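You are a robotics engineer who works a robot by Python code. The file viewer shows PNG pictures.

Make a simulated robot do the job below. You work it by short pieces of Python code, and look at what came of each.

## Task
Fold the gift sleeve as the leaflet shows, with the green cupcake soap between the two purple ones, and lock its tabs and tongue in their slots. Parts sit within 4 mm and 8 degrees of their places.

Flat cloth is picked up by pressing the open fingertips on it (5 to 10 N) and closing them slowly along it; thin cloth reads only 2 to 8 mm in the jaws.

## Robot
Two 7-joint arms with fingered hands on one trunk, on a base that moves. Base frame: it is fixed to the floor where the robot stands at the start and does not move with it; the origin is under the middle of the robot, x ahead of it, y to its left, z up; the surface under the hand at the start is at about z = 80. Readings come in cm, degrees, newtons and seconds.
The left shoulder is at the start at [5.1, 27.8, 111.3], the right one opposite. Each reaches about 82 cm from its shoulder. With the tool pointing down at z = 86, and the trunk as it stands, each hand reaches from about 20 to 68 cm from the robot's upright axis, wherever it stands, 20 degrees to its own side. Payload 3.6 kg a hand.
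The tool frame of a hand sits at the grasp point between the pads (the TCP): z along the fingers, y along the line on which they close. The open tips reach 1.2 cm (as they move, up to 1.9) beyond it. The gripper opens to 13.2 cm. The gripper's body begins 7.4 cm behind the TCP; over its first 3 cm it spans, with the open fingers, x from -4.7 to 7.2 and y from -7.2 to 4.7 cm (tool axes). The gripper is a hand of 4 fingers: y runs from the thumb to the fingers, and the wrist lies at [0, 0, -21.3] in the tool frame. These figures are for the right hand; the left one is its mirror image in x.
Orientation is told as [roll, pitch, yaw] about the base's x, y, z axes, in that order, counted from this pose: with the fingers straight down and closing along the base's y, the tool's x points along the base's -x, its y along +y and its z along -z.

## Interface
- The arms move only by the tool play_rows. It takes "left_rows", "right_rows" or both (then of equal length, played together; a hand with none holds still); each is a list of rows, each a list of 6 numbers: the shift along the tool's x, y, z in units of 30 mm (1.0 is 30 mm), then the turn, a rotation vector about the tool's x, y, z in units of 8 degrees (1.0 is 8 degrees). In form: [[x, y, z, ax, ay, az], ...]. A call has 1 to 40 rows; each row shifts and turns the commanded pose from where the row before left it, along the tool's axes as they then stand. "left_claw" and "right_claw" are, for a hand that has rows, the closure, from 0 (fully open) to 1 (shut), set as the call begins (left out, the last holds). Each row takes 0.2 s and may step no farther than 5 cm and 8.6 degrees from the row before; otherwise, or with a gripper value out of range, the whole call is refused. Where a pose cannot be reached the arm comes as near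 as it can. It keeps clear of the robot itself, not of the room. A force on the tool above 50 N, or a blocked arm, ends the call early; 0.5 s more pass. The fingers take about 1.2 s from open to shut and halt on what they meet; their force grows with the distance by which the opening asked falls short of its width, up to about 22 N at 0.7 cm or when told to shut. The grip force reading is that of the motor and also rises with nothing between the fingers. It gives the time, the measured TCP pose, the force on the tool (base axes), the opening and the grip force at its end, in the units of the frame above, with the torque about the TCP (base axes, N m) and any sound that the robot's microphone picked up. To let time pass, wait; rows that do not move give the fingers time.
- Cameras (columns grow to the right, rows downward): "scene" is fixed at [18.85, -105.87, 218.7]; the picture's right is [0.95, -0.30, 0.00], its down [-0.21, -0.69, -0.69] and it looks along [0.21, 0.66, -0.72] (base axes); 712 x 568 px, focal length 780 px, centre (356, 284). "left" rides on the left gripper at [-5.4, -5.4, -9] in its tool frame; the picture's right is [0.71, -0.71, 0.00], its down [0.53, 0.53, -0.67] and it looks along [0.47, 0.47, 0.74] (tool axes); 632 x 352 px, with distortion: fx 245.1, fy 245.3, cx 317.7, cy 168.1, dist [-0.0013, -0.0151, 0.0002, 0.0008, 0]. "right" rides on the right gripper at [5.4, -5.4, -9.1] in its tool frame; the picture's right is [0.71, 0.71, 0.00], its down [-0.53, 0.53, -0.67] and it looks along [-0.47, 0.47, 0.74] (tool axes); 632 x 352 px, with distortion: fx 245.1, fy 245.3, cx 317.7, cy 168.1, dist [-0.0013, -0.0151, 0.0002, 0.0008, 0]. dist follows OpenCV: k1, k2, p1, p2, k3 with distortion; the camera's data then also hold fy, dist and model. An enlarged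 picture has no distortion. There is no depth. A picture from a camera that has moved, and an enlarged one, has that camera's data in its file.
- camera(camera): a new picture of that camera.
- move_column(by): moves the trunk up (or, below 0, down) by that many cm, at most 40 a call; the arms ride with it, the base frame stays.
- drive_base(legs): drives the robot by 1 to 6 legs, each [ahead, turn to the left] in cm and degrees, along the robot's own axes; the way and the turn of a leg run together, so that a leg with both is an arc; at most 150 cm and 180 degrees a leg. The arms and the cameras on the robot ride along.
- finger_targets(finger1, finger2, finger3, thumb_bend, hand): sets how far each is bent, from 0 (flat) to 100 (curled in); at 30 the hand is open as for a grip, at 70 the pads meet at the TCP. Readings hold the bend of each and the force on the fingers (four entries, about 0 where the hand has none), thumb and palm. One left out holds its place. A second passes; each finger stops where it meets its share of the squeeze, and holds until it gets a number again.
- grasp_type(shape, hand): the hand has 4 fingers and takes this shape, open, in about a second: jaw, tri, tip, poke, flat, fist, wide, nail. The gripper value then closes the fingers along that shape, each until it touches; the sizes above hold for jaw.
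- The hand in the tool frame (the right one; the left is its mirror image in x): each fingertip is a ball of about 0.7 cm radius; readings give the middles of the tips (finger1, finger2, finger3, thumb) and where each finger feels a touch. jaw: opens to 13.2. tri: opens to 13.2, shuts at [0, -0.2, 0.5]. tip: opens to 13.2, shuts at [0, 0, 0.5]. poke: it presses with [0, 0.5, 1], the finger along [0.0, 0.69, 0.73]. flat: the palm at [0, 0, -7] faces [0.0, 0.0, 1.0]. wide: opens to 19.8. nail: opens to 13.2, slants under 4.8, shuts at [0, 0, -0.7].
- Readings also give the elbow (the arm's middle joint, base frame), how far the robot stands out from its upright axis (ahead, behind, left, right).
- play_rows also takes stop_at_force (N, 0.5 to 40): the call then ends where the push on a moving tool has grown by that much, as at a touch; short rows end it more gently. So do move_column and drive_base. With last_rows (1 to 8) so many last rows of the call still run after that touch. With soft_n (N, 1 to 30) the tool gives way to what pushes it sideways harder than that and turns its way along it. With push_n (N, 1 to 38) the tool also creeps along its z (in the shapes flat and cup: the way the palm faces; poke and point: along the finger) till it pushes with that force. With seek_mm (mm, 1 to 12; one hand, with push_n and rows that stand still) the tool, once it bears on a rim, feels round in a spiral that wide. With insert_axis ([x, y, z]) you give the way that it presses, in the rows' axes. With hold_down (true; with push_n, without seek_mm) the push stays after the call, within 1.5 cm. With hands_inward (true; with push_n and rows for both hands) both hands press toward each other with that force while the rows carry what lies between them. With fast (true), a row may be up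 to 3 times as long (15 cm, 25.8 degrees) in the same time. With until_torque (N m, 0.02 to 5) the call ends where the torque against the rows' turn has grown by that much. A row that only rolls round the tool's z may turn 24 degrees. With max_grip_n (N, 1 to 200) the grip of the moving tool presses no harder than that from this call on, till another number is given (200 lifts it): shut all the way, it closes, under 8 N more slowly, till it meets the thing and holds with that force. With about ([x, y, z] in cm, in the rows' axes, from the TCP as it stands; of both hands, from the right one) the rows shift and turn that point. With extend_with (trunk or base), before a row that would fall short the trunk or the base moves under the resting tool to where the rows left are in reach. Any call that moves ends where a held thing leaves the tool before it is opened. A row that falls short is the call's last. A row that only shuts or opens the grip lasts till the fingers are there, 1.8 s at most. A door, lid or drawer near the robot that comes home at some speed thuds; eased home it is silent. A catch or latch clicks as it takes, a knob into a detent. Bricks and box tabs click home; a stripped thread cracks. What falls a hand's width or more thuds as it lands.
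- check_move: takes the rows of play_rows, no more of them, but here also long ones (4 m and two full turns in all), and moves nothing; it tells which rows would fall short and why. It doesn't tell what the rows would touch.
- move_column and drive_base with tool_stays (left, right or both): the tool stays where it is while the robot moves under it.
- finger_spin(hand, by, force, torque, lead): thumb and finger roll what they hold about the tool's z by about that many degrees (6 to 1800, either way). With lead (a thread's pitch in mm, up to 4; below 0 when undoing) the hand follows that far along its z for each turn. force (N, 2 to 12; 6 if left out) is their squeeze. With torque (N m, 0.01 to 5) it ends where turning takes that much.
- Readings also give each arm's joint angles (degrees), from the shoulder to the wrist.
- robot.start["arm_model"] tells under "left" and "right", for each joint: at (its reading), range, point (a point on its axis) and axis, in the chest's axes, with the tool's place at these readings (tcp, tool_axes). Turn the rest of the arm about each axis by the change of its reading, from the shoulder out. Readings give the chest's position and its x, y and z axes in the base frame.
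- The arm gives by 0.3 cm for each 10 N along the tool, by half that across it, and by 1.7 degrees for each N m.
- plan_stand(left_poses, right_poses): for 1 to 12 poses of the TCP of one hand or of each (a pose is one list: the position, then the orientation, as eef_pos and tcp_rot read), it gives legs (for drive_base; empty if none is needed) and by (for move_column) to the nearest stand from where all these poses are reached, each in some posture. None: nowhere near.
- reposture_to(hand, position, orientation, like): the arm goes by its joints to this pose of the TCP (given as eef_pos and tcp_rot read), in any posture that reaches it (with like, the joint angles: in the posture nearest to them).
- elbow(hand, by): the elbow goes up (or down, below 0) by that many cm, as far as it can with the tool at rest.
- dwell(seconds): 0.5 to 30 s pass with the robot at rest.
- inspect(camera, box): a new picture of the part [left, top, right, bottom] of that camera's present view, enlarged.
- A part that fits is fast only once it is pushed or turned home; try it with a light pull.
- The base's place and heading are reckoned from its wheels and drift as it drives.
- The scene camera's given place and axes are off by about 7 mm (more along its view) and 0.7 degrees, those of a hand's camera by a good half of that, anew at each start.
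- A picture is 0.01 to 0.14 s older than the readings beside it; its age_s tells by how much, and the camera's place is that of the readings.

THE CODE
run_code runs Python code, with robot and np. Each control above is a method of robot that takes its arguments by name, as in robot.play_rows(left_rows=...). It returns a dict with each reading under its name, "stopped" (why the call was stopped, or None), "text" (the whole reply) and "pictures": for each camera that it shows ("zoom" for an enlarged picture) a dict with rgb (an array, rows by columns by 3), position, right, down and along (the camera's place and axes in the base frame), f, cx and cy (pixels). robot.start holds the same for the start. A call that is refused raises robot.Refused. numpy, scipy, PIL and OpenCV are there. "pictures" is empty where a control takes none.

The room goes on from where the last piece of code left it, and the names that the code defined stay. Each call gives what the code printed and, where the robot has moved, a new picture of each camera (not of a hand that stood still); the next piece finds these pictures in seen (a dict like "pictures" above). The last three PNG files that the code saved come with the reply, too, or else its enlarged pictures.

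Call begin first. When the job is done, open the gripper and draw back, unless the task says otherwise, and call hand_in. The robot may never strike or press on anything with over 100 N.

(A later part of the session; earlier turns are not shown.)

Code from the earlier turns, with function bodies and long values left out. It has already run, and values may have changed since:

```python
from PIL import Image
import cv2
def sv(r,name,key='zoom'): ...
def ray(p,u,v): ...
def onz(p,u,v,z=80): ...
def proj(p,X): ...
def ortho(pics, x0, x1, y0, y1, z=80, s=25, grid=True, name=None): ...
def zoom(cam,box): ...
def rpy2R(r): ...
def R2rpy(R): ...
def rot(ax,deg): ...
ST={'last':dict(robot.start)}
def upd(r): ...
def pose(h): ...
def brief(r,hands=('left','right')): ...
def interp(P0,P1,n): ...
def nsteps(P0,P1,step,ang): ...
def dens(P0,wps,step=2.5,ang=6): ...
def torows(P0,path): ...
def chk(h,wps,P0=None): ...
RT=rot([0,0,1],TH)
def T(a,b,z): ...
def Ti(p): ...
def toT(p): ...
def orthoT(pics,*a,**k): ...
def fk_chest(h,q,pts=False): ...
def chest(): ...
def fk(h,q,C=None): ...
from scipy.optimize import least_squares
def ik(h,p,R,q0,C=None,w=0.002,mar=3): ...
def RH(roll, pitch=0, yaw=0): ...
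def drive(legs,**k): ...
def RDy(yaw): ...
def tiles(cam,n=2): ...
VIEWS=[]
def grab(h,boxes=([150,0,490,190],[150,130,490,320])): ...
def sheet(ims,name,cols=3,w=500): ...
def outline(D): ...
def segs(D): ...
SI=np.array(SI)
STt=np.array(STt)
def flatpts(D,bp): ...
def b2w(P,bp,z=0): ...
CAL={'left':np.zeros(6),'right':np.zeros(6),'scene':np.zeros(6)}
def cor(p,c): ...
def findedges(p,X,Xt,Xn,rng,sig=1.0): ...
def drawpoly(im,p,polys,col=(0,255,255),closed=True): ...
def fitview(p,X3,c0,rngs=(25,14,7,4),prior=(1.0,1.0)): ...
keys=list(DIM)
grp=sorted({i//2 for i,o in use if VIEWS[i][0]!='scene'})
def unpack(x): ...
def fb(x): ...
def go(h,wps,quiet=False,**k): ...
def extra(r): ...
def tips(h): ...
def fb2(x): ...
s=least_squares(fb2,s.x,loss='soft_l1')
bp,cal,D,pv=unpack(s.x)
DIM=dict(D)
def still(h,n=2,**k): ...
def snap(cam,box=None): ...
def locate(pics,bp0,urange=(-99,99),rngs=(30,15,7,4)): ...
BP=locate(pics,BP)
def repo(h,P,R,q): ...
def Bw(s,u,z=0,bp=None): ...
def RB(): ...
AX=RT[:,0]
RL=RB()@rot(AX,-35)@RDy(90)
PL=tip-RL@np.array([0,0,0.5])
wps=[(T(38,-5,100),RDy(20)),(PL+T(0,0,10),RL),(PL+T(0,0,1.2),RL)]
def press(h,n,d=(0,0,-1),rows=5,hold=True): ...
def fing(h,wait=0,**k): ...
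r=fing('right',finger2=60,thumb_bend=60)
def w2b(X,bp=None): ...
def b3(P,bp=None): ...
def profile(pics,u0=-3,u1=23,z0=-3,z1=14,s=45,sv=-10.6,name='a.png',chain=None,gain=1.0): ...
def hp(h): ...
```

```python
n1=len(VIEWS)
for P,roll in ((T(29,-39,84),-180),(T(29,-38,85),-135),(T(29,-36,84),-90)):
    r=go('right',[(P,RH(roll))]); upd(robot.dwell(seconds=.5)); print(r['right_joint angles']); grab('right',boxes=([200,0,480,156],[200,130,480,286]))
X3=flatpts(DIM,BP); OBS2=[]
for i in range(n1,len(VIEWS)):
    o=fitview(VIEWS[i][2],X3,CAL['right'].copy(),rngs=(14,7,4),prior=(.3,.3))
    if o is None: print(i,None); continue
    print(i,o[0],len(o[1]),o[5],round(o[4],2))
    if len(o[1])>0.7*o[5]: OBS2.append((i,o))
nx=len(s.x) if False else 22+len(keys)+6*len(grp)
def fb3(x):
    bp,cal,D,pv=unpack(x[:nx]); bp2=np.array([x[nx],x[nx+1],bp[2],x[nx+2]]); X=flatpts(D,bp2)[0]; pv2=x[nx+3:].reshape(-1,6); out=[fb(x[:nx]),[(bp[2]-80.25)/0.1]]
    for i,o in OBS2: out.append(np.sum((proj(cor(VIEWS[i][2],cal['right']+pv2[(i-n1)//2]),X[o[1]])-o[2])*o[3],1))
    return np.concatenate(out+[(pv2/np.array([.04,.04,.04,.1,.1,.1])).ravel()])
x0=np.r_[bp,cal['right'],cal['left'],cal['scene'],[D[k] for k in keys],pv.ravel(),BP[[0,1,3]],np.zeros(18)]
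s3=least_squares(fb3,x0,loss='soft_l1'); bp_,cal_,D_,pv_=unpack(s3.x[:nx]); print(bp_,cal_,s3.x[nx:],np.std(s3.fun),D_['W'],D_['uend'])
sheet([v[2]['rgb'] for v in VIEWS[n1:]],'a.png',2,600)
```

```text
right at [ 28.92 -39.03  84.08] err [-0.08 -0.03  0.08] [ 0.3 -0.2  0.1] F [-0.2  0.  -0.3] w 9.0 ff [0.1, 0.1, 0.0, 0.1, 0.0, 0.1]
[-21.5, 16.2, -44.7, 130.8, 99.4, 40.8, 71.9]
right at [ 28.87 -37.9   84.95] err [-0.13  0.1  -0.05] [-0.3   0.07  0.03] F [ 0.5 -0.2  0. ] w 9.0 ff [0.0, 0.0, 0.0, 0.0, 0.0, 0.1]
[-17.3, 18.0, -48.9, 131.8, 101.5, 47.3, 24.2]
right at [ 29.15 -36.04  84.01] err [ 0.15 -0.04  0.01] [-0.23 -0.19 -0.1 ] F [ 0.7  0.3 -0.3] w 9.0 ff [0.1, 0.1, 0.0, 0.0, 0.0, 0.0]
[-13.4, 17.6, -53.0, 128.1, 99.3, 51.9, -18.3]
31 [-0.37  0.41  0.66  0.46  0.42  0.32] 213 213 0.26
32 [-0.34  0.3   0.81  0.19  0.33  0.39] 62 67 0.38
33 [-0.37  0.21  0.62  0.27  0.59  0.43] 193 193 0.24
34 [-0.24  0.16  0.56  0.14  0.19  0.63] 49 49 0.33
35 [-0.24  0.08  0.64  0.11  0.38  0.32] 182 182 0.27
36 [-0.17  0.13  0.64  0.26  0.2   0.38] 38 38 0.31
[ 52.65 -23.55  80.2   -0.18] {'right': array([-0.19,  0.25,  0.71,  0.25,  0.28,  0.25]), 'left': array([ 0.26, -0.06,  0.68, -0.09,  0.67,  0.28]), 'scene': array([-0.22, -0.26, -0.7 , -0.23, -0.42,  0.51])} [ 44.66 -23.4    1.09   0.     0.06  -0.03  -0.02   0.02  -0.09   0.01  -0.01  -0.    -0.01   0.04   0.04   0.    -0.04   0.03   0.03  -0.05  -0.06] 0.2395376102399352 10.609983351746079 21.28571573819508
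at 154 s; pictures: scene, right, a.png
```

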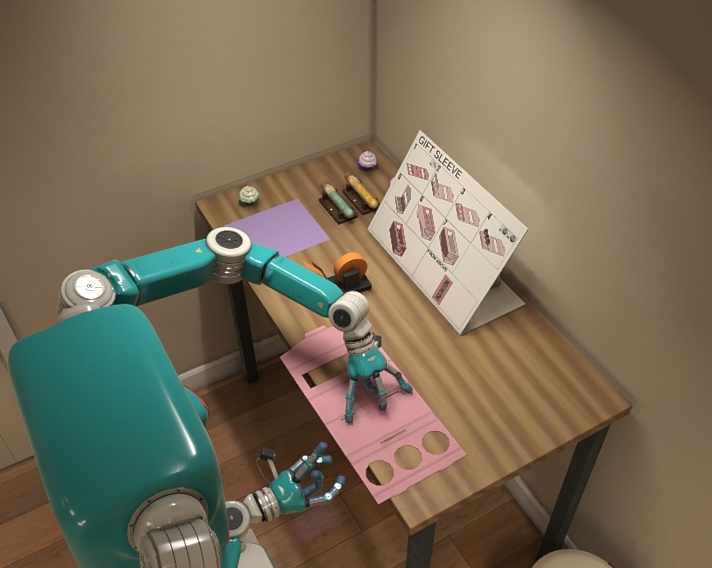

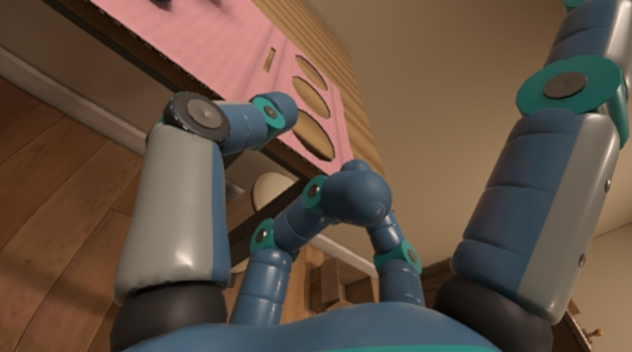

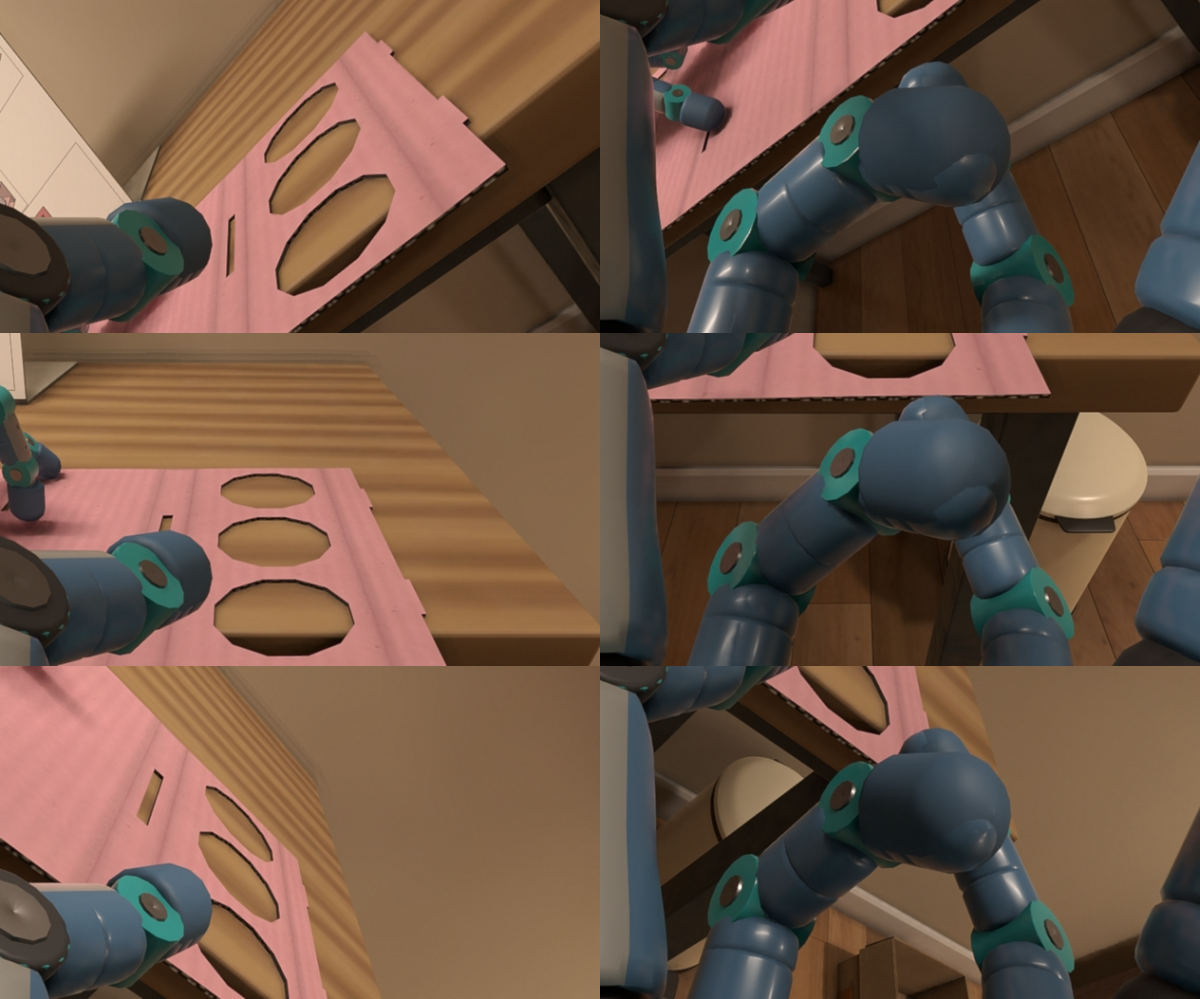

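```python
CAL.update({k:v.copy() for k,v in cal_.items()}); DIM=dict(D_); ZT=80.2
BP=np.array([s3.x[nx],s3.x[nx+1],ZT,s3.x[nx+2]])
def locate(pics,bp0,urange=(-99,99),rngs=(30,15,7,4)):
    bp0=np.array(bp0,float); sg=segs(DIM); A,B=sg[SI,0],sg[SI,1]; U=(A+(B-A)*STt[:,None])[:,1]; m=(U>urange[0])&(U<urange[1])
    mk=lambda v: np.array([v[0],v[1],ZT,v[2]]); v=bp0[[0,1,3]]; v0=v.copy()
    for rng in rngs:
        X,Xt,Xn=[x[m] for x in flatpts(DIM,mk(v))]; E=[findedges(p,X,Xt,Xn,rng) for p in pics]
        def f(v):
            X=flatpts(DIM,mk(v))[0][m]
            return np.concatenate([np.sum((proj(p,X[ok])-e[ok])*n[ok],1) for p,(ok,e,n) in zip(pics,E)]+[(v-v0)*0.3])
        s=least_squares(f,v,loss='cauchy',f_scale=rng/4); v=s.x
    res=s.fun[:-3]; print('locate',mk(v),'n',len(res),'inl',(abs(res)<2).sum(),'sd',np.std(res[abs(res)<2]).round(2)); return mk(v)
def dv(t): return np.array([np.cos(np.radians(t)),np.sin(np.radians(t))])
def HP(uz,roll,s=-9.5):
    # level hand, middle of the tips' centres at (s,u,z) of the blank
    R=RB()@RH(roll); return (b3([s,uz[0],uz[1]])-R@np.array([0,0,0.5]),R)
def btips(h):
    p,R=pose(h); return w2b(p+np.array(ST['last'][h+'_fingertips'])@R.T)
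H3=np.array([9.0,-0.1])
def p3(t,r=3.1,d=1.49,s=-9.5): return HP(H3+r*dv(t)+d*dv(t+90),t-180,s)
r=go('right',[p3(0,d=0.8,s=-14),p3(0,d=0.8,s=-12)]); print(btips('right'))
r=go('right',[p3(0,d=0.8)],step=0.4,stop_at_force=3); print(btips('right'))
for t in(0,5,12,25):
    r=go('right',[p3(t)],step=0.3,ang=3); r=still('right',3); print(t,r['left_finger forces'])
profile(hp('right'),z0=-4,z1=10,gain=1.3);
```

```text
right at [ 32.37 -35.85  80.76] err [-0.02 -0.11 -0.14] [0.2  0.   0.01] F [ 0.6 -0.2  0.2] w 9.0 ff [0.0, 0.0, 0.0, 0.1, 0.0, 0.0]
[[-13.92  22.38   0.55]
 [-11.98  12.22  -1.73]
 [-16.43  13.88   0.58]
 [-12.04  12.27   2.84]]
right at [ 34.84 -35.54  80.97] err [-0.05  0.15  0.07] [0.1  0.   0.01] F [ 0.2 -0.2 -0.8] w 9.0 ff [0.0, 0.0, 0.0, 0.1, 0.0, 0.0]
[[-11.44  22.12   0.78]
 [ -9.5   11.97  -1.52]
 [-13.95  13.62   0.8 ]
 [ -9.56  12.01   3.05]]
right at [ 34.82 -35.71  81.67] err [-0.06 -0.02  0.08] [-0.1   0.2  -0.19] F [-1.1 -0.2  0.2] w 9.0 ff [0.0, 0.1, 0.0, 0.0, 0.0, 0.0]
right at [ 34.82 -35.73  81.68] F [1.1 1.2 0.2] Tq [ 0.   -0.04  0.  ] w 9.0 ff [0.0, 0.2, 0.0, 0.0, 0.0, 0.1]
0 [0.0, 6.2, 0.0, 0.0, 4.0, 0.0]
right at [ 34.91 -35.64  81.87] err [ 0.03 -0.09  0.02] [-0.29 -0.4   0.24] F [-0.3 -0.  -1. ] w 9.0 ff [0.1, 0.8, 0.0, 0.0, 0.1, 0.0]
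right at [ 34.91 -35.64  81.88] F [ 0.   0.5 -1.1] Tq [ 0.02 -0.    0.02] w 9.0 ff [0.1, 0.5, 0.0, 0.1, 0.0, 0.0]
5 [0.0, 6.1, 0.0, 0.0, 3.8, 0.0]
right at [ 34.96 -35.28  82.1 ] err [ 0.08  0.03 -0.1 ] [0.29 0.3  0.15] F [ 0.9 -0.6 -0.9] w 9.0 ff [0.1, 1.6, 0.0, 0.0, 0.1, 0.0]
right at [ 34.9  -35.23  82.23] F [-0.6 -0.7 -0.7] Tq [-0.01 -0.01  0.  ] w 9.0 ff [0.0, 1.6, 0.0, 0.0, 0.1, 0.0]
12 [0.1, 6.0, 0.0, 0.0, 4.0, 0.1]
right at [ 34.77 -34.74  82.67] err [-0.1   0.03 -0.09] [ 0.   -0.18  0.09] F [ 1.  -0.4 -2.7] w 9.0 ff [0.0, 2.1, 0.0, 0.0, 0.0, 0.1]
right at [ 34.79 -34.7   82.66] F [ 1.  -0.1 -1.5] Tq [ 0.02 -0.01  0.04] w 9.0 ff [0.0, 1.5, 0.1, 0.0, 0.0, 0.1]
25 [0.0, 5.5, 0.1, 0.0, 3.4, 0.0]
at 168 s; pictures: scene, right, a.png
```

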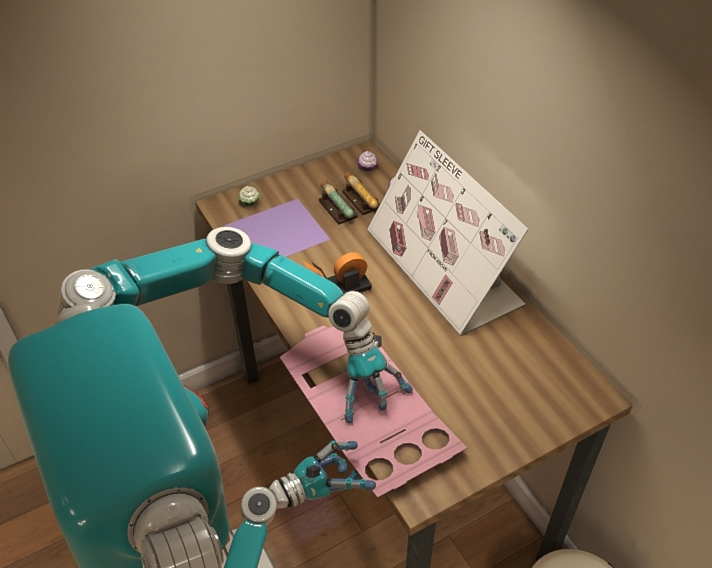

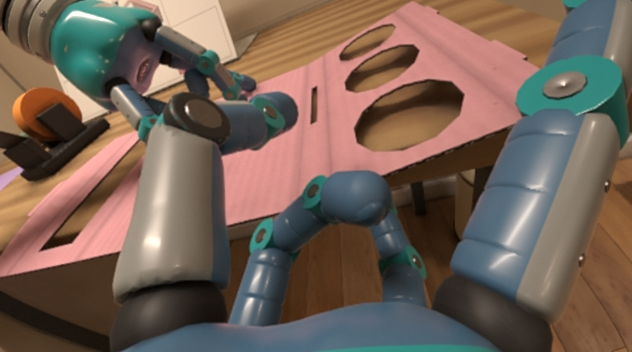

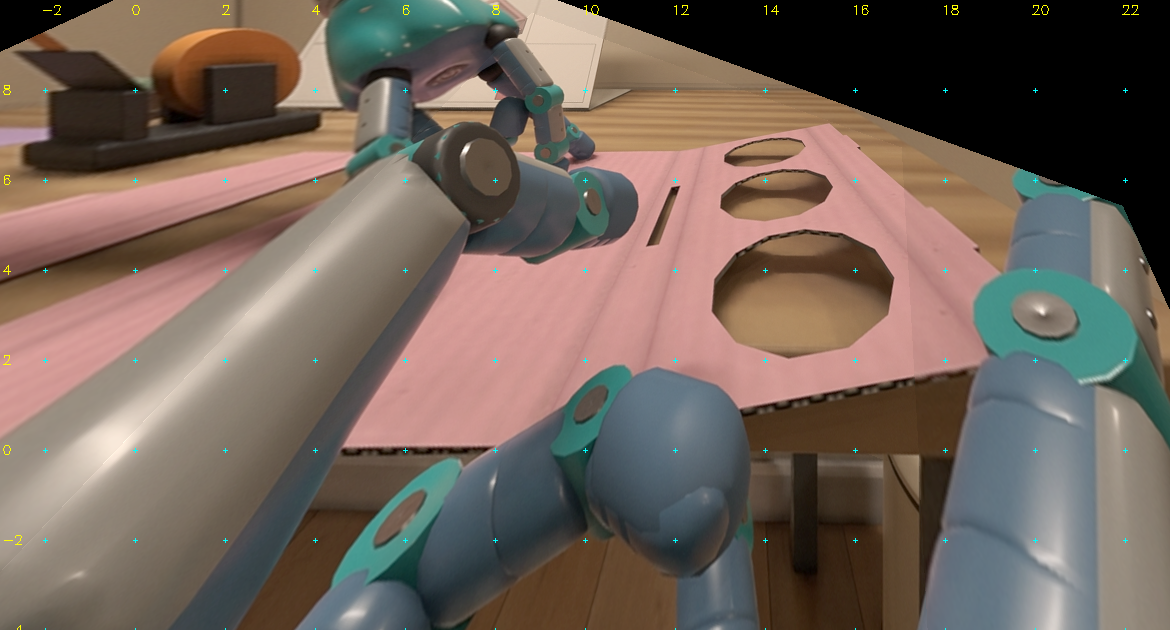

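```python
r=still('right',3); print(r['right_fingertips'],r['right_bend']); print(btips('right')); print([ (k,v) for k,v in r.items() if 'touch' in k])
print(r['text'])
zoom('scene',[335,420,435,500]);
```

```text
right at [ 34.77 -34.74  82.66] F [ 1.4 -0.3 -1.6] Tq [ 0.04  0.03 -0.03] w 9.0 ff [0.0, 1.5, 0.0, 0.0, 0.1, 0.0]
[[10.17, -0.03, -1.4], [0.0, 2.53, 0.53], [1.67, -0.03, -3.91], [0.05, -2.28, 0.48]] [0.0, 59.0, 100.0, 60.0]
[[-11.5   20.35   6.78]
 [ -9.56  12.22   0.17]
 [-14.01  12.65   3.18]
 [ -9.63  10.23   4.55]]
[('left_touch', [None, [-0.42, 7.91, 0.91], None, [-0.36, -7.48, 0.94]]), ('right_touch', [None, [0.04, 2.04, 0.47], None, None])]
time: 169.3
left_eef_pos: [50.78, -14.59, 81.26]
left_tcp_rot: [0.1, 35.2, 103.2]
left_contact_force: [-0.1, 0.7, 8.7]
left_mean force: [0.3, 0.74, 10.02]
left_still pressing with: 10
left_torque: [-0.02, 0.16, -0.03]
left_grip_width: 7.23
left_grip_force: 4.2
left_shape: fingers
left_bend: [100.0, 29.0, 68.0, 32.0]
left_finger forces: [0.0, 5.3, 0.0, 0.0, 3.5, 0.0]
left_fingertips: [[1.66, 0.02, -3.89], [-0.05, 7.34, 0.55], [1.05, -0.01, 0.63], [0.01, -7.28, 0.55]]
left_touch: [-, [-0.42, 7.91, 0.91], -, [-0.36, -7.48, 0.94]]
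left_joint angles: [76.2, 28.8, -75.6, 73.4, -78.5, 51.2, 51.1]
left_elbow: [26.76, 16.44, 104.1]
right_eef_pos: [41.42, -26.46, 82.66]
right_tcp_rot: [-90.2, 25.0, 103.5]
right_contact_force: [1.4, 0.0, -1.6]
right_mean force: [0.25, -0.77, -1.85]
right_torque: [0.03, 0.04, -0.03]
right_grip_width: 9.0
right_grip_force: 0.5
right_shape: fingers
right_bend: [0.0, 59.0, 100.0, 60.0]
right_finger forces: [0.0, 1.5, 0.0, 0.0, 0.1, 0.0]
right_fingertips: [[10.17, -0.03, -1.4], [0.0, 2.53, 0.53], [1.67, -0.03, -3.91], [0.05, -2.28, 0.48]]
right_touch: [-, [0.04, 2.04, 0.47], -, -]
right_joint angles: [-6.8, 12.7, -46.8, 119.6, 104.9, 46.9, 46.1]
right_elbow: [5.76, -55.79, 78.87]
right joints allow a turn about the tool's z of: [130.0, -250.0]
trunk travel left (down, up): [-37.2, 30.4]
robot x, y, heading: [-0.5, -23.69, 12.3]
stands out: [60.4, 26.0, 39.8, 40.1]
chest position: [0.42, -23.31, 109.43]
chest axes: [[0.9757, 0.2133, -0.0509], [-0.2136, 0.9769, 0.0], [0.0498, 0.0109, 0.9987]]
at 169 s; pictures: scene, 197_zoom.png
```

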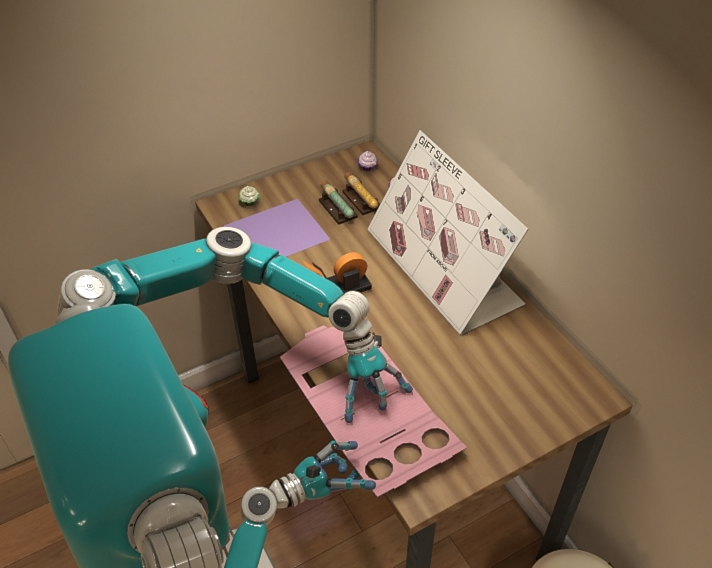

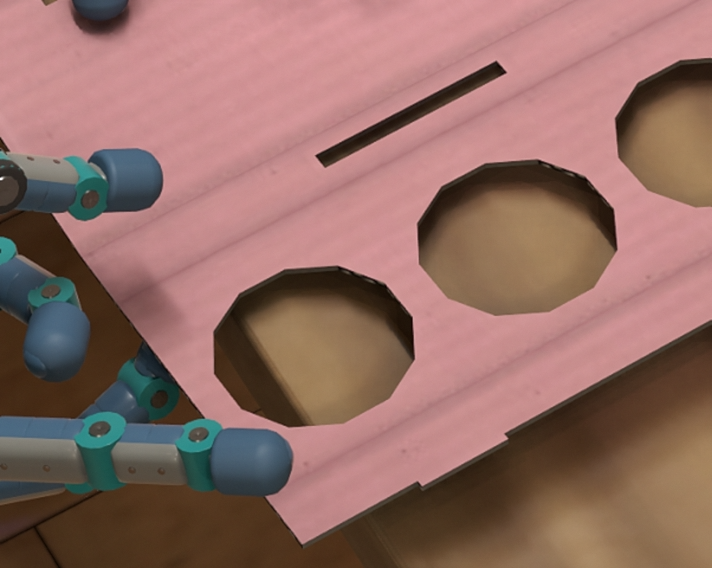

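```python
def arc(f,t0,t1,dt=4,**k):
    n=max(1,int(np.ceil(abs(t1-t0)/dt))); return [f(t,**k) for t in np.linspace(t0,t1,n+1)[1:]]
def rep(h):
    r=still(h,3); print('   tips',btips(h)[[1,3]].round(2).tolist(),'touch',r.get(h+'_touch'),'other ff',r[('left' if h=='right' else 'right')+'_finger forces']); return r
for t0,t1 in((25,45),(45,68)):
    r=go('right',arc(p3,t0,t1),quiet=True,stop_at_force=8); rep('right')
a=profile(hp('right'),u0=2,u1=20,z0=-2,z1=13,s=40,gain=1.3,name=None)
r=go('right',arc(p3,68,25),quiet=True); rep('right')
b=profile(hp('right'),u0=2,u1=20,z0=-2,z1=13,s=40,gain=1.3,name=None)
Image.fromarray(np.hstack([a,b])).save('a.png')
```

```text
right at [ 34.99 -33.88  83.3 ] F [ 1.  -0.6 -2.2] Tq [ 0.05 -0.03  0.01] w 9.0 ff [0.0, 1.8, 0.0, 0.0, 0.0, 0.1]
   tips [[-9.39, 12.14, 1.27], [-9.38, 8.71, 4.74]] touch [None, [0.29, 2.23, 0.52], None, None] other ff [0.1, 5.4, 0.1, 0.0, 4.2, 0.0]
right at [ 34.75 -32.33  83.45] F [ 1.8 -2.  -2.1] Tq [0.03 0.   0.  ] w 9.0 ff [0.1, 2.8, 0.1, 0.0, 0.0, 0.1]
   tips [[-9.55, 10.96, 2.34], [-9.59, 6.65, 4.16]] touch [None, [0.26, 2.11, 0.54], None, None] other ff [0.1, 6.2, 0.1, 0.0, 4.5, 0.1]
right at [ 35.   -34.65  82.81] F [-0.1 -0.3 -1.2] Tq [ 0.03 -0.02  0.  ] w 9.0 ff [0.0, 1.4, 0.0, 0.0, 0.0, 0.0]
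   tips [[-9.4, 12.25, 0.19], [-9.39, 10.15, 4.7]] touch [None, [0.16, 2.15, 0.57], None, None] other ff [0.0, 5.1, 0.0, 0.0, 4.0, 0.0]
at 179 s; pictures: scene, a.png
```

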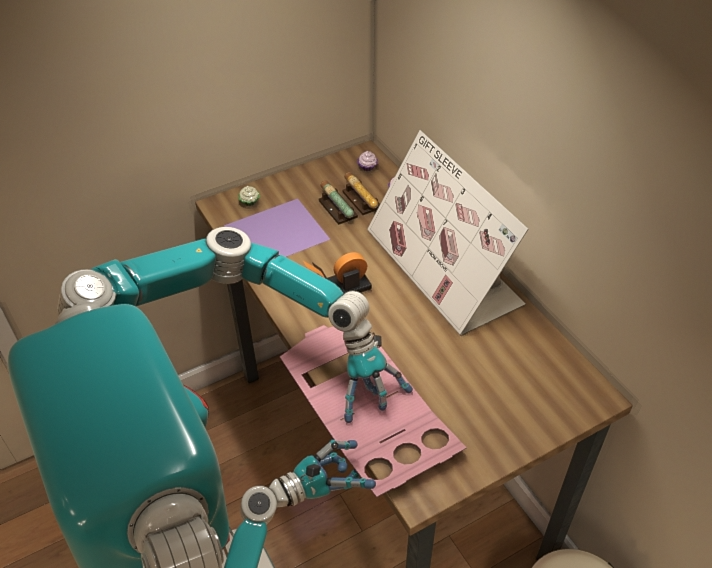

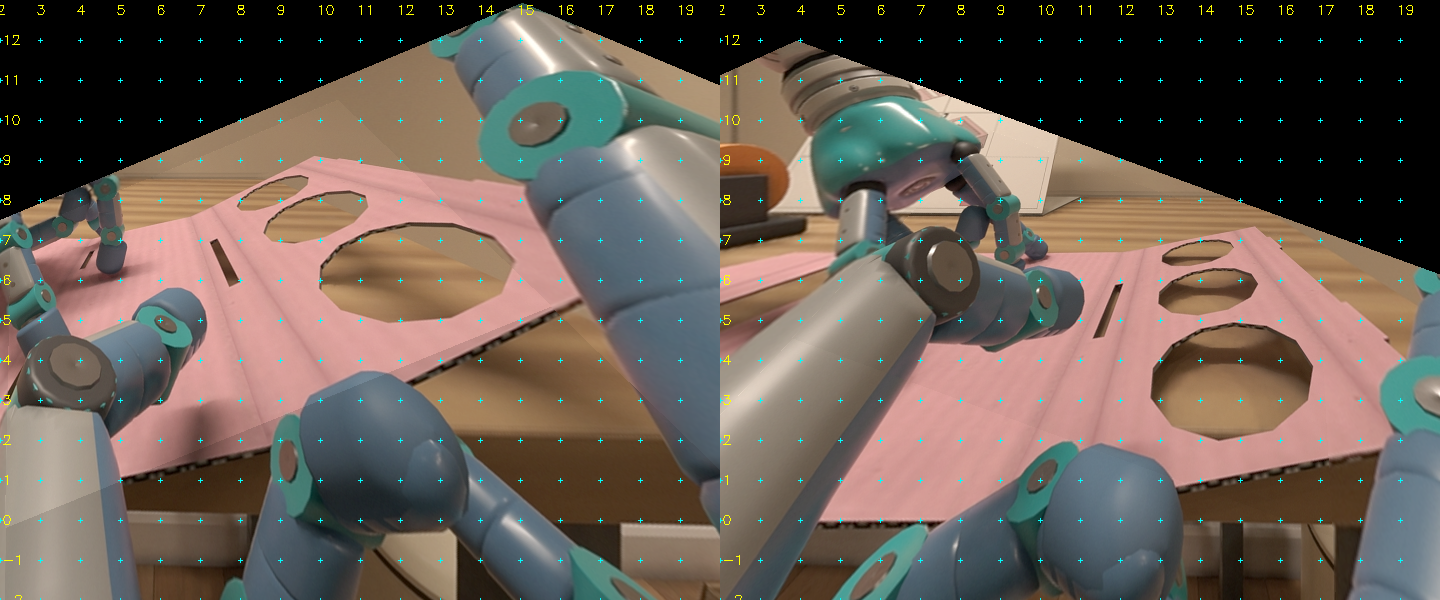

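```python
r=go('right',arc(p3,25,0)+[p3(0,d=0.8)],quiet=True)
def lhold(u,tilt=40,n=18,s=1.7):
    p,R=pose('left'); RL=RB()@rot(AX,-tilt)@RDy(90); PL=Bw(s,u,0.7)-RL@np.array([0,0,0.5])
    go('left',[(p+T(0,0,1.2),R),(PL+T(0,0,0.8),RL)],step=1,ang=3,quiet=True)
    go('left',[(PL+T(0,0,0.05),RL)],step=0.25,quiet=True)
    r=press('left',n,rows=8); print(btips('left')); return r
r=lhold(5.0)
BP=locate(hp('right')[:2],BP,rngs=(10,5))
```

```text
STOPPED: stopped in row 4 (left hand): the held thing left the tool; the commanded pose is now the measured one
left p [50.67, -14.46, 81.71] rot [-0.3, 34.8, 103.0] F [-0.3, -0.4, 0.5] w 7.2 ff [0.0, 0.0, 0.0, 0.0, 0.0, 0.0]
  > left joints allow a turn about the tool's z of: [220.0, -190.0]
  > stopped in row 4 (left hand): the held thing left the tool; the commanded pose is now the measured one
left at [ 46.38 -25.    81.71] err [-0.06  3.04 -0.37] [ 5.2  -0.16 -0.31] F [-0.4 -0.3  0.5] w 7.2 ff [0.0, 0.0, 0.0, 0.0, 0.0, 0.0]
  > stopped in row 4 (left hand): the held thing left the tool; the commanded pose is now the measured one
left at [ 46.41 -28.12  81.16] F [-0.1  3.4 17.4] Tq [-0.02  0.22  0.01] w 7.21 ff [0.0, 9.9, 0.0, 0.0, 7.3, 0.0]
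[[ 1.66  3.47  4.99]
 [-5.76  5.05  0.62]
 [ 1.68  5.96  1.17]
 [ 8.95  5.11  0.53]]
locate [ 44.53 -23.4   80.2    2.04] n 191 inl 112 sd 1.0
at 187 s; pictures: scene, right, left, 216_zoom.png, 217_zoom.png, 218_zoom.png
```

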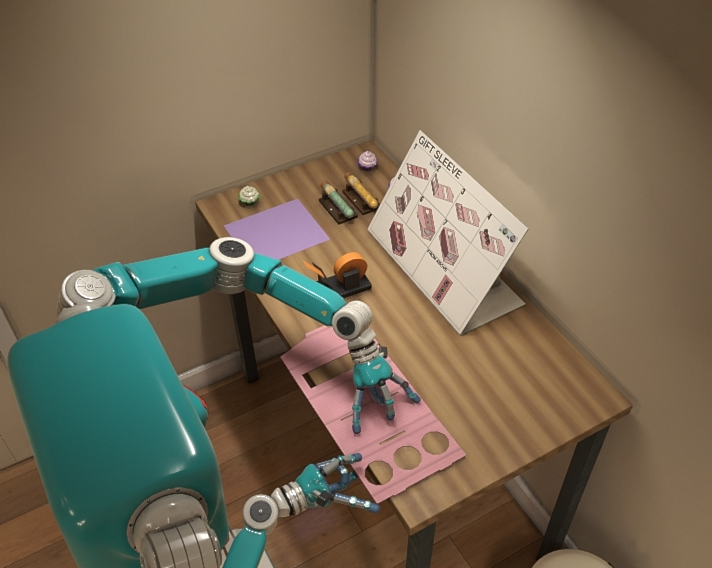

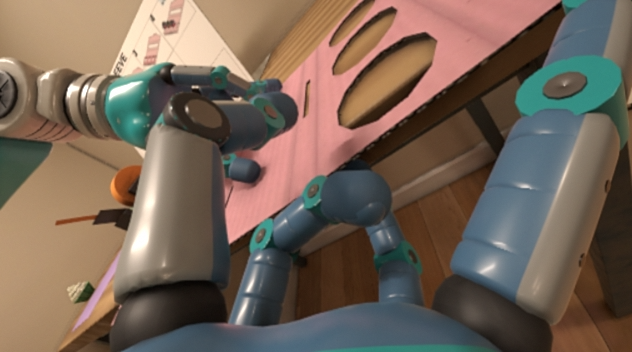

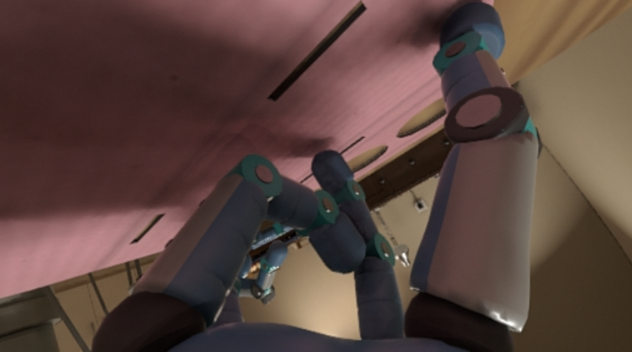

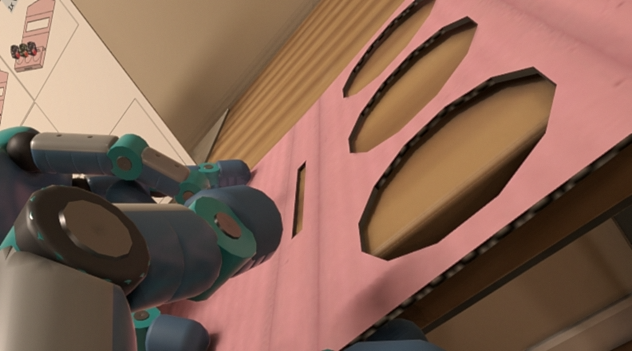

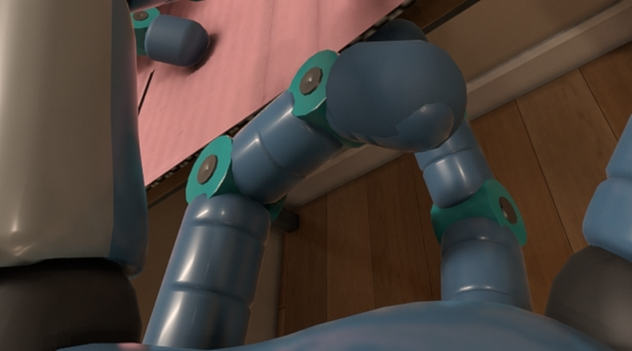

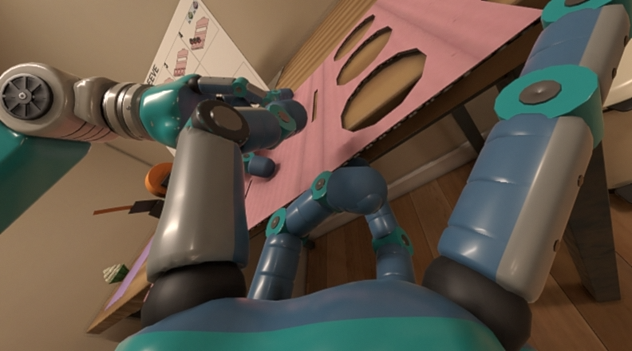

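```python
def sloc(urange=(-99,9),boxes=([275,305,393,400],[320,365,438,460]),bp0=None):
    ps=[snap('scene',b) for b in boxes]; return locate(ps,BP if bp0 is None else bp0,urange=urange,rngs=(14,7,4))
BP=np.array([44.66,-23.40,80.2,1.09]); print(sloc())
_go2=go
def go(h,wps,resume=False,**k):
    r=_go2(h,wps,**k)
    if resume and r['stopped'] and 'left the tool' in r['stopped']: r=_go2(h,wps,**k)
    return r
def side(*ims,name='a.png'): Image.fromarray(np.hstack(ims)).save(name)
ims=[]
for t0,t1 in((0,30),(30,50),(50,70)):
    r=go('right',arc(p3,t0,t1),quiet=True,stop_at_force=9); rep('right')
    ims.append(profile(hp('right'),u0=4,u1=18,z0=-2,z1=12,s=36,gain=1.3,name=None))
side(*ims)
```

```text
locate [ 44.64 -23.41  80.2    0.39] n 196 inl 195 sd 0.18
[ 44.64 -23.41  80.2    0.39]
right at [ 34.84 -34.57  83.  ] F [ 0.1 -0.9 -4.7] Tq [0.05 0.03 0.01] w 9.0 ff [0.0, 3.6, 0.0, 0.0, 0.0, 0.0]
   tips [[-9.57, 12.11, 0.86], [-9.56, 9.88, 4.8]] touch [None, [0.03, 1.81, 0.52], None, None] other ff [0.1, 10.8, 0.0, 0.0, 7.5, 0.1]
right at [ 34.8  -33.54  83.34] F [-0.4 -2.  -1.5] Tq [-0.02  0.02 -0.1 ] w 9.0 ff [0.0, 3.5, 0.0, 0.1, 0.0, 0.0]
   tips [[-9.43, 11.73, 1.65], [-9.55, 8.25, 4.65]] touch [None, [0.0, 1.8, 0.58], None, None] other ff [0.0, 10.8, 0.0, 0.1, 7.3, 0.0]
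right at [ 34.95 -32.19  83.7 ] F [ 0.6 -1.8 -1.3] Tq [ 0.    0.01 -0.02] w 9.0 ff [0.0, 1.4, 0.0, 0.0, 0.1, 0.0]
   tips [[-9.35, 11.24, 2.55], [-9.41, 6.47, 4.32]] touch [None, [0.11, 2.27, 0.54], None, None] other ff [0.0, 10.8, 0.0, 0.0, 7.6, 0.0]
at 196 s; pictures: scene, right, a.png
```

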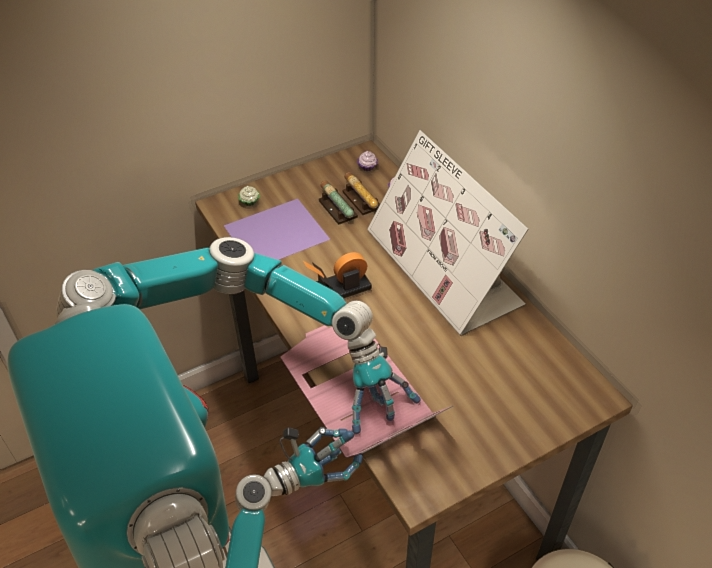

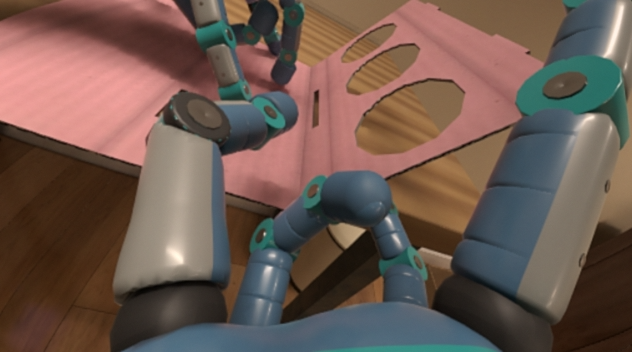

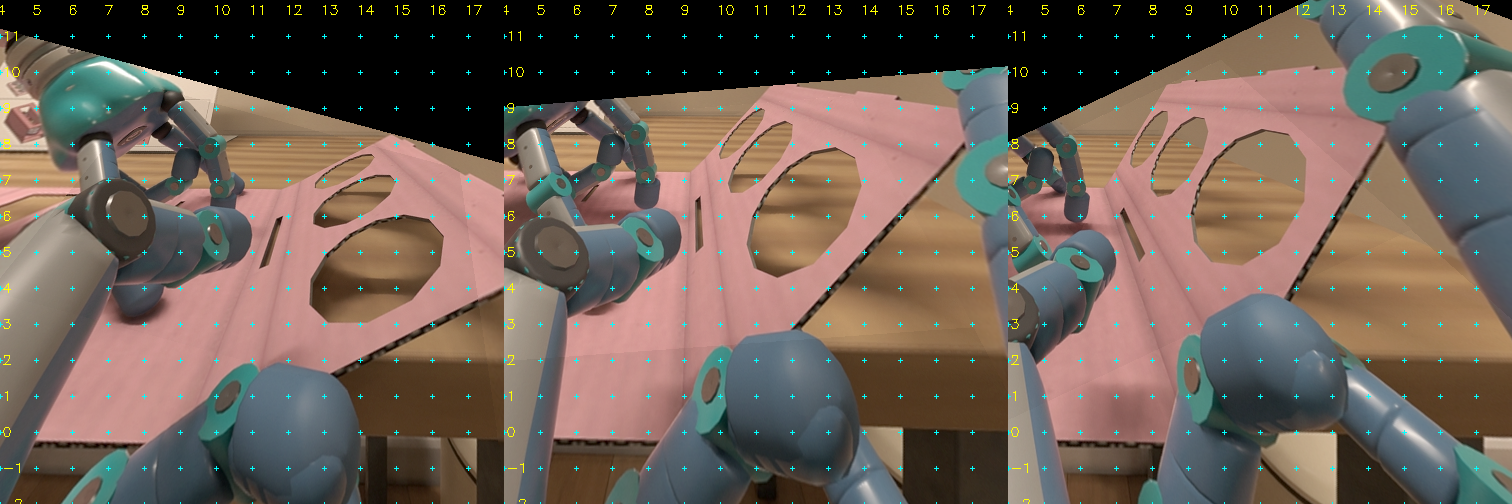

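```python
print(sloc())
def drawtips(p,hands=('right',)):
    im=p['rgb'].copy()
    for h in hands:
        P,R=pose(h)
        for t in P+np.array(ST['last'][h+'_fingertips'])@R.T:
            d=(t-p['position'])@p['along']
            if d>0.5:
                uv=proj(p,t); cv2.circle(im,(int(uv[0]),int(uv[1])),int(p['f']*0.7/d),(255,255,0),1,cv2.LINE_AA)
    return im
side(drawtips(snap('right',[200,60,440,260])),drawtips(snap('right',[0,0,632,352])))
Image.fromarray(drawtips(snap('scene',[320,400,420,480]),('right','left'))).save('b.png')
r=rep('right')
```

```text
locate [ 44.64 -23.41  80.2    0.33] n 189 inl 189 sd 0.21
[ 44.64 -23.41  80.2    0.33]
right at [ 34.95 -32.23  83.72] F [ 2.  -1.4 -1.2] Tq [ 0.01  0.01 -0.01] w 9.0 ff [0.0, 1.4, 0.0, 0.0, 0.1, 0.1]
   tips [[-9.35, 11.13, 2.62], [-9.41, 6.51, 4.34]] touch [None, [0.03, 1.97, 0.54], None, None] other ff [0.0, 10.7, 0.0, 0.0, 7.6, 0.0]
at 198 s; pictures: scene, a.png, b.png
```

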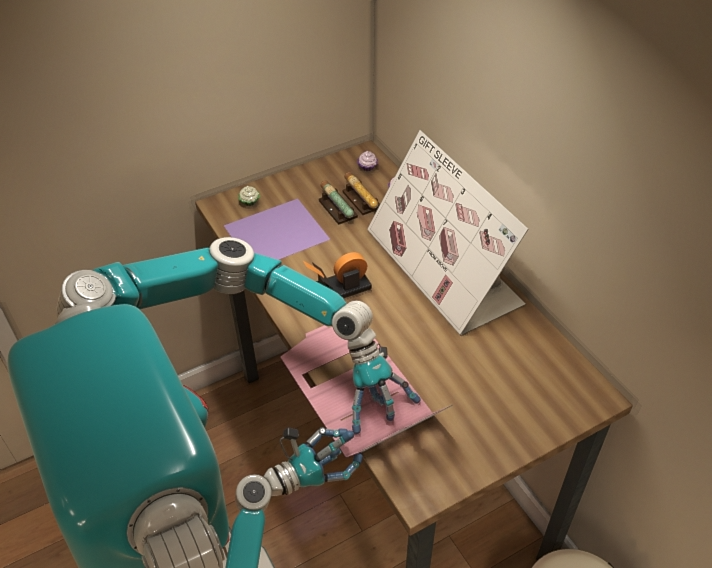

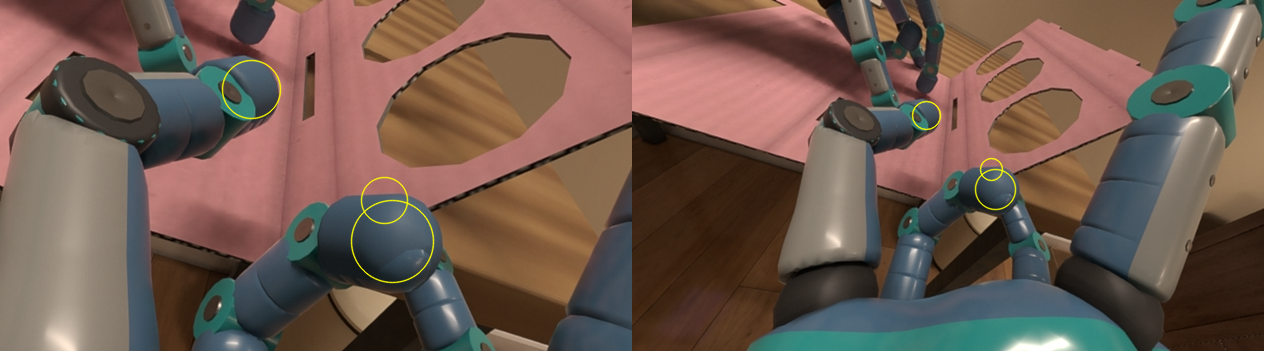

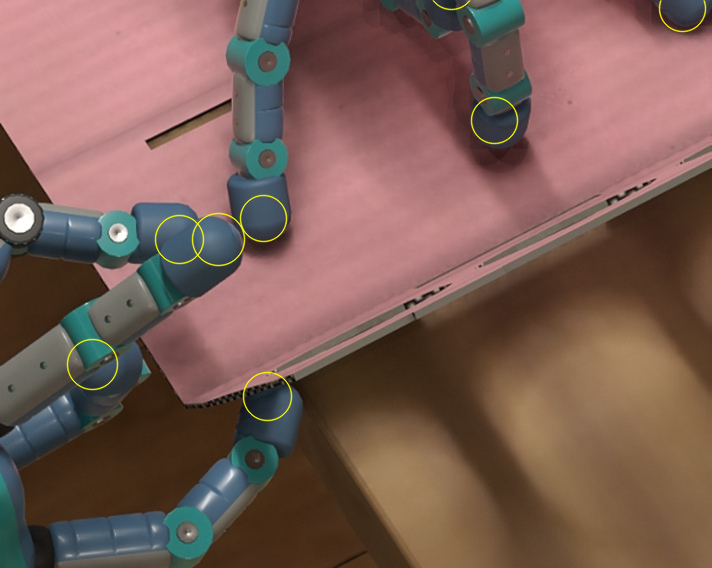

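```python
ims=[]
r=go('right',arc(p3,70,104),quiet=True,stop_at_force=9); rep('right')
ims.append(profile(hp('right'),u0=4,u1=18,z0=-2,z1=13,s=36,gain=1.3,name=None))
upd(robot.dwell(seconds=3)); rep('right')
for t0,t1 in((104,85),(85,70),(70,55)):
    r=go('right',arc(p3,t0,t1),quiet=True,resume=True); rep('right')
    if t1<80: ims.append(profile(hp('right'),u0=4,u1=18,z0=-2,z1=13,s=36,gain=1.3,name=None))
side(*ims)
```

```text
right at [ 34.6  -30.49  82.63] F [-0.6 -3.   0.5] Tq [ 0.   -0.03 -0.03] w 9.0 ff [0.1, 2.8, 0.0, 0.0, 0.1, 0.0]
   tips [[-9.69, 9.07, 3.0], [-9.69, 4.68, 1.94]] touch [None, [-0.11, 1.68, 0.62], None, None] other ff [0.0, 10.8, 0.0, 0.0, 7.0, 0.0]
right at [ 34.64 -30.46  82.58] F [-0.1 -1.  -0.7] Tq [0.03 0.03 0.  ] w 9.0 ff [0.0, 1.1, 0.0, 0.1, 0.1, 0.1]
   tips [[-9.71, 9.65, 3.07], [-9.65, 4.65, 1.89]] touch [None, [0.07, 2.14, 0.53], None, None] other ff [0.0, 10.7, 0.0, 0.1, 7.3, 0.0]
right at [ 34.82 -31.21  83.42] F [ 0.4 -1.5  0.1] Tq [ 0.01  0.03 -0.03] w 9.0 ff [0.0, 1.0, 0.0, 0.0, 0.1, 0.0]
   tips [[-9.31, 9.94, 3.02], [-9.52, 5.34, 3.45]] touch [None, [-0.05, 1.84, 0.55], None, None] other ff [0.1, 10.6, 0.1, 0.0, 7.1, 0.0]
right at [ 34.9  -32.26  83.48] F [-0.2 -0.3  0.7] Tq [-0.01  0.02  0.02] w 9.0 ff [0.0, 0.0, 0.1, 0.0, 0.0, 0.1]
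   tips [[-9.31, 10.86, 2.46], [-9.47, 6.54, 4.11]] touch None other ff [0.0, 10.8, 0.0, 0.0, 7.1, 0.0]
right at [ 34.93 -33.35  83.38] F [ 0.5  0.1 -0.2] Tq [-0.02  0.01  0.  ] w 9.0 ff [0.0, 0.0, 0.1, 0.0, 0.0, 0.0]
   tips [[-9.34, 11.68, 1.82], [-9.41, 7.92, 4.52]] touch None other ff [0.0, 10.8, 0.1, 0.0, 7.2, 0.0]
at 213 s; pictures: scene, right, a.png
```

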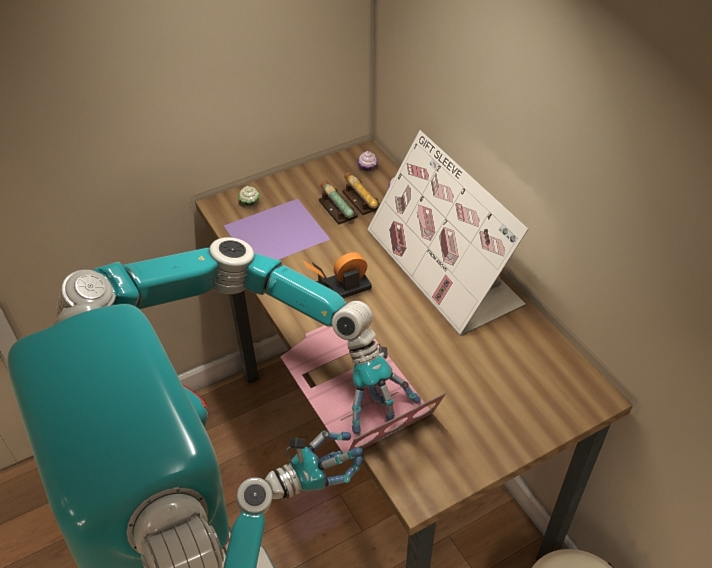

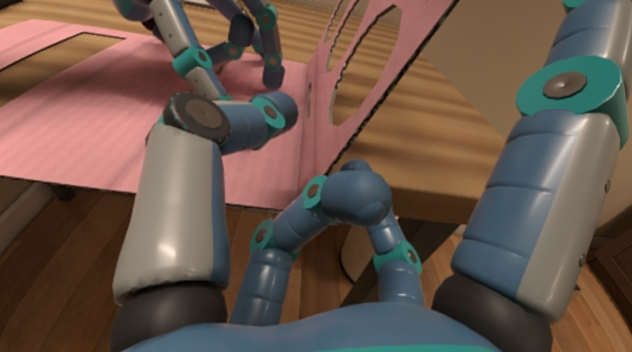

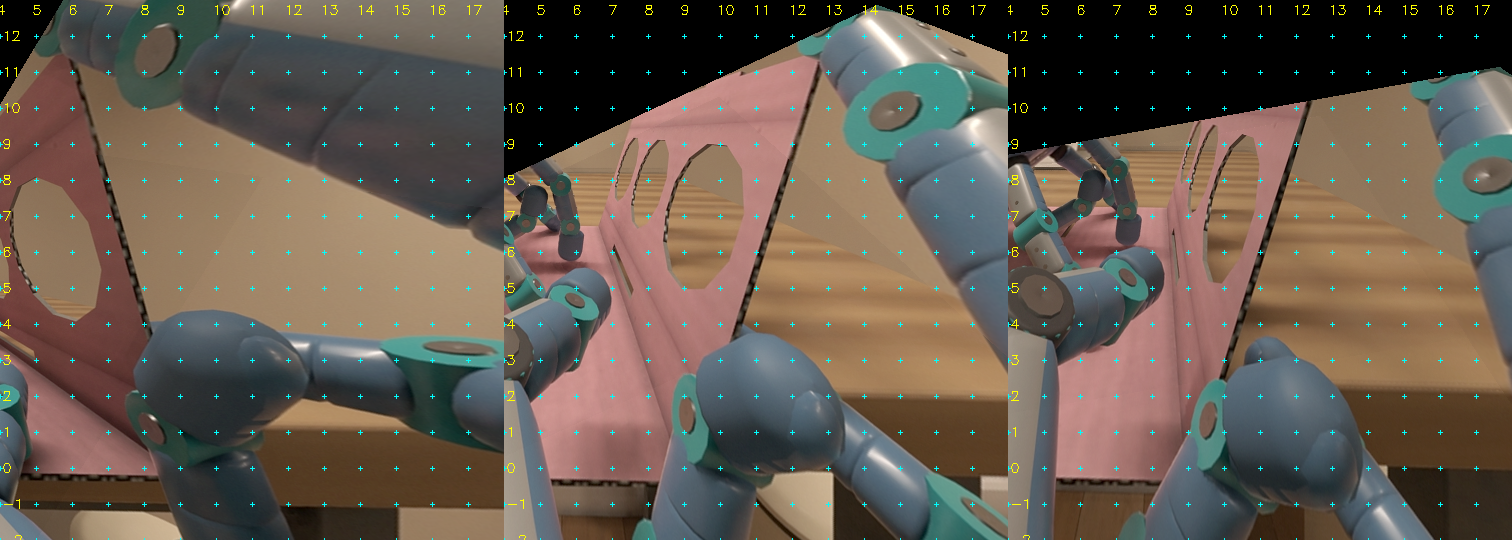

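```python
r=go('right',[p3(55,s=-16)],step=1.5)
r=go('right',[HP((12.0,9.0),-150,s=-17)])
upd(robot.grasp_type(shape='tip',hand='right'))
r=go('right',[HP((12.0,9.0),-215,s=-17)],claw=0.86); print(r['right_joint angles'],r['right_fingertips'])
LEN=dict(low=2.13,deck=8.2,leg=1.95)
def chain(a3,a2,a1,H=H3):
    P=[np.array([0,-0.1]),H]; t=0
    for a,L in((a3,LEN['low']),(a2,LEN['deck']),(a1,LEN['leg'])): t+=a; P.append(P[-1]+L*dv(t))
    return np.array(P)
upd(robot.dwell(seconds=.5))
profile(hp('right'),u0=2,u1=20,z0=-2,z1=14,s=50,gain=1.3,chain=chain(73,0,0));
```

```text
right at [ 28.31 -33.2   83.52] err [-0.03  0.07  0.03] [-0.1  -0.17  0.16] F [ 0.2 -0.4 -0.8] w 9.0 ff [0.0, 0.0, 0.0, 0.1, 0.0, 0.0]
right at [ 27.65 -34.94  87.54] err [ 0.26  0.79 -1.66] [-7.1  -0.31  0.22] F [0.3 0.3 0.5] w 9.0 ff [0.0, 0.0, 0.1, 0.1, 0.0, 0.1]
  > right hand out of reach, approached as far as the arm can: row 4 (row 4: the arm would meet the robot's body; short by 0.6 cm and 3.0 degrees)
right at [ 27.64 -34.93  87.52] err [ 0.25  0.8  -1.68] [-72.28  -1.55   0.1 ] F [-0.1  0.   0.8] w 10.58 ff [0.0, 0.1, 0.1, 0.0, 0.0, 0.1]
  > right hand out of reach, approached as far as the arm can: row 1 (row 1: the arm would meet the robot's body; short by 0.1 cm and 5.0 degrees)
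[-14.5, 16.1, -55.9, 134.5, 101.9, 53.0, 25.8] [[9.71, 0.02, -0.97], [-0.03, 5.51, 0.68], [-9.61, 0.06, -0.88], [0.03, -5.63, 0.47]]
at 219 s; pictures: scene, right, a.png
```

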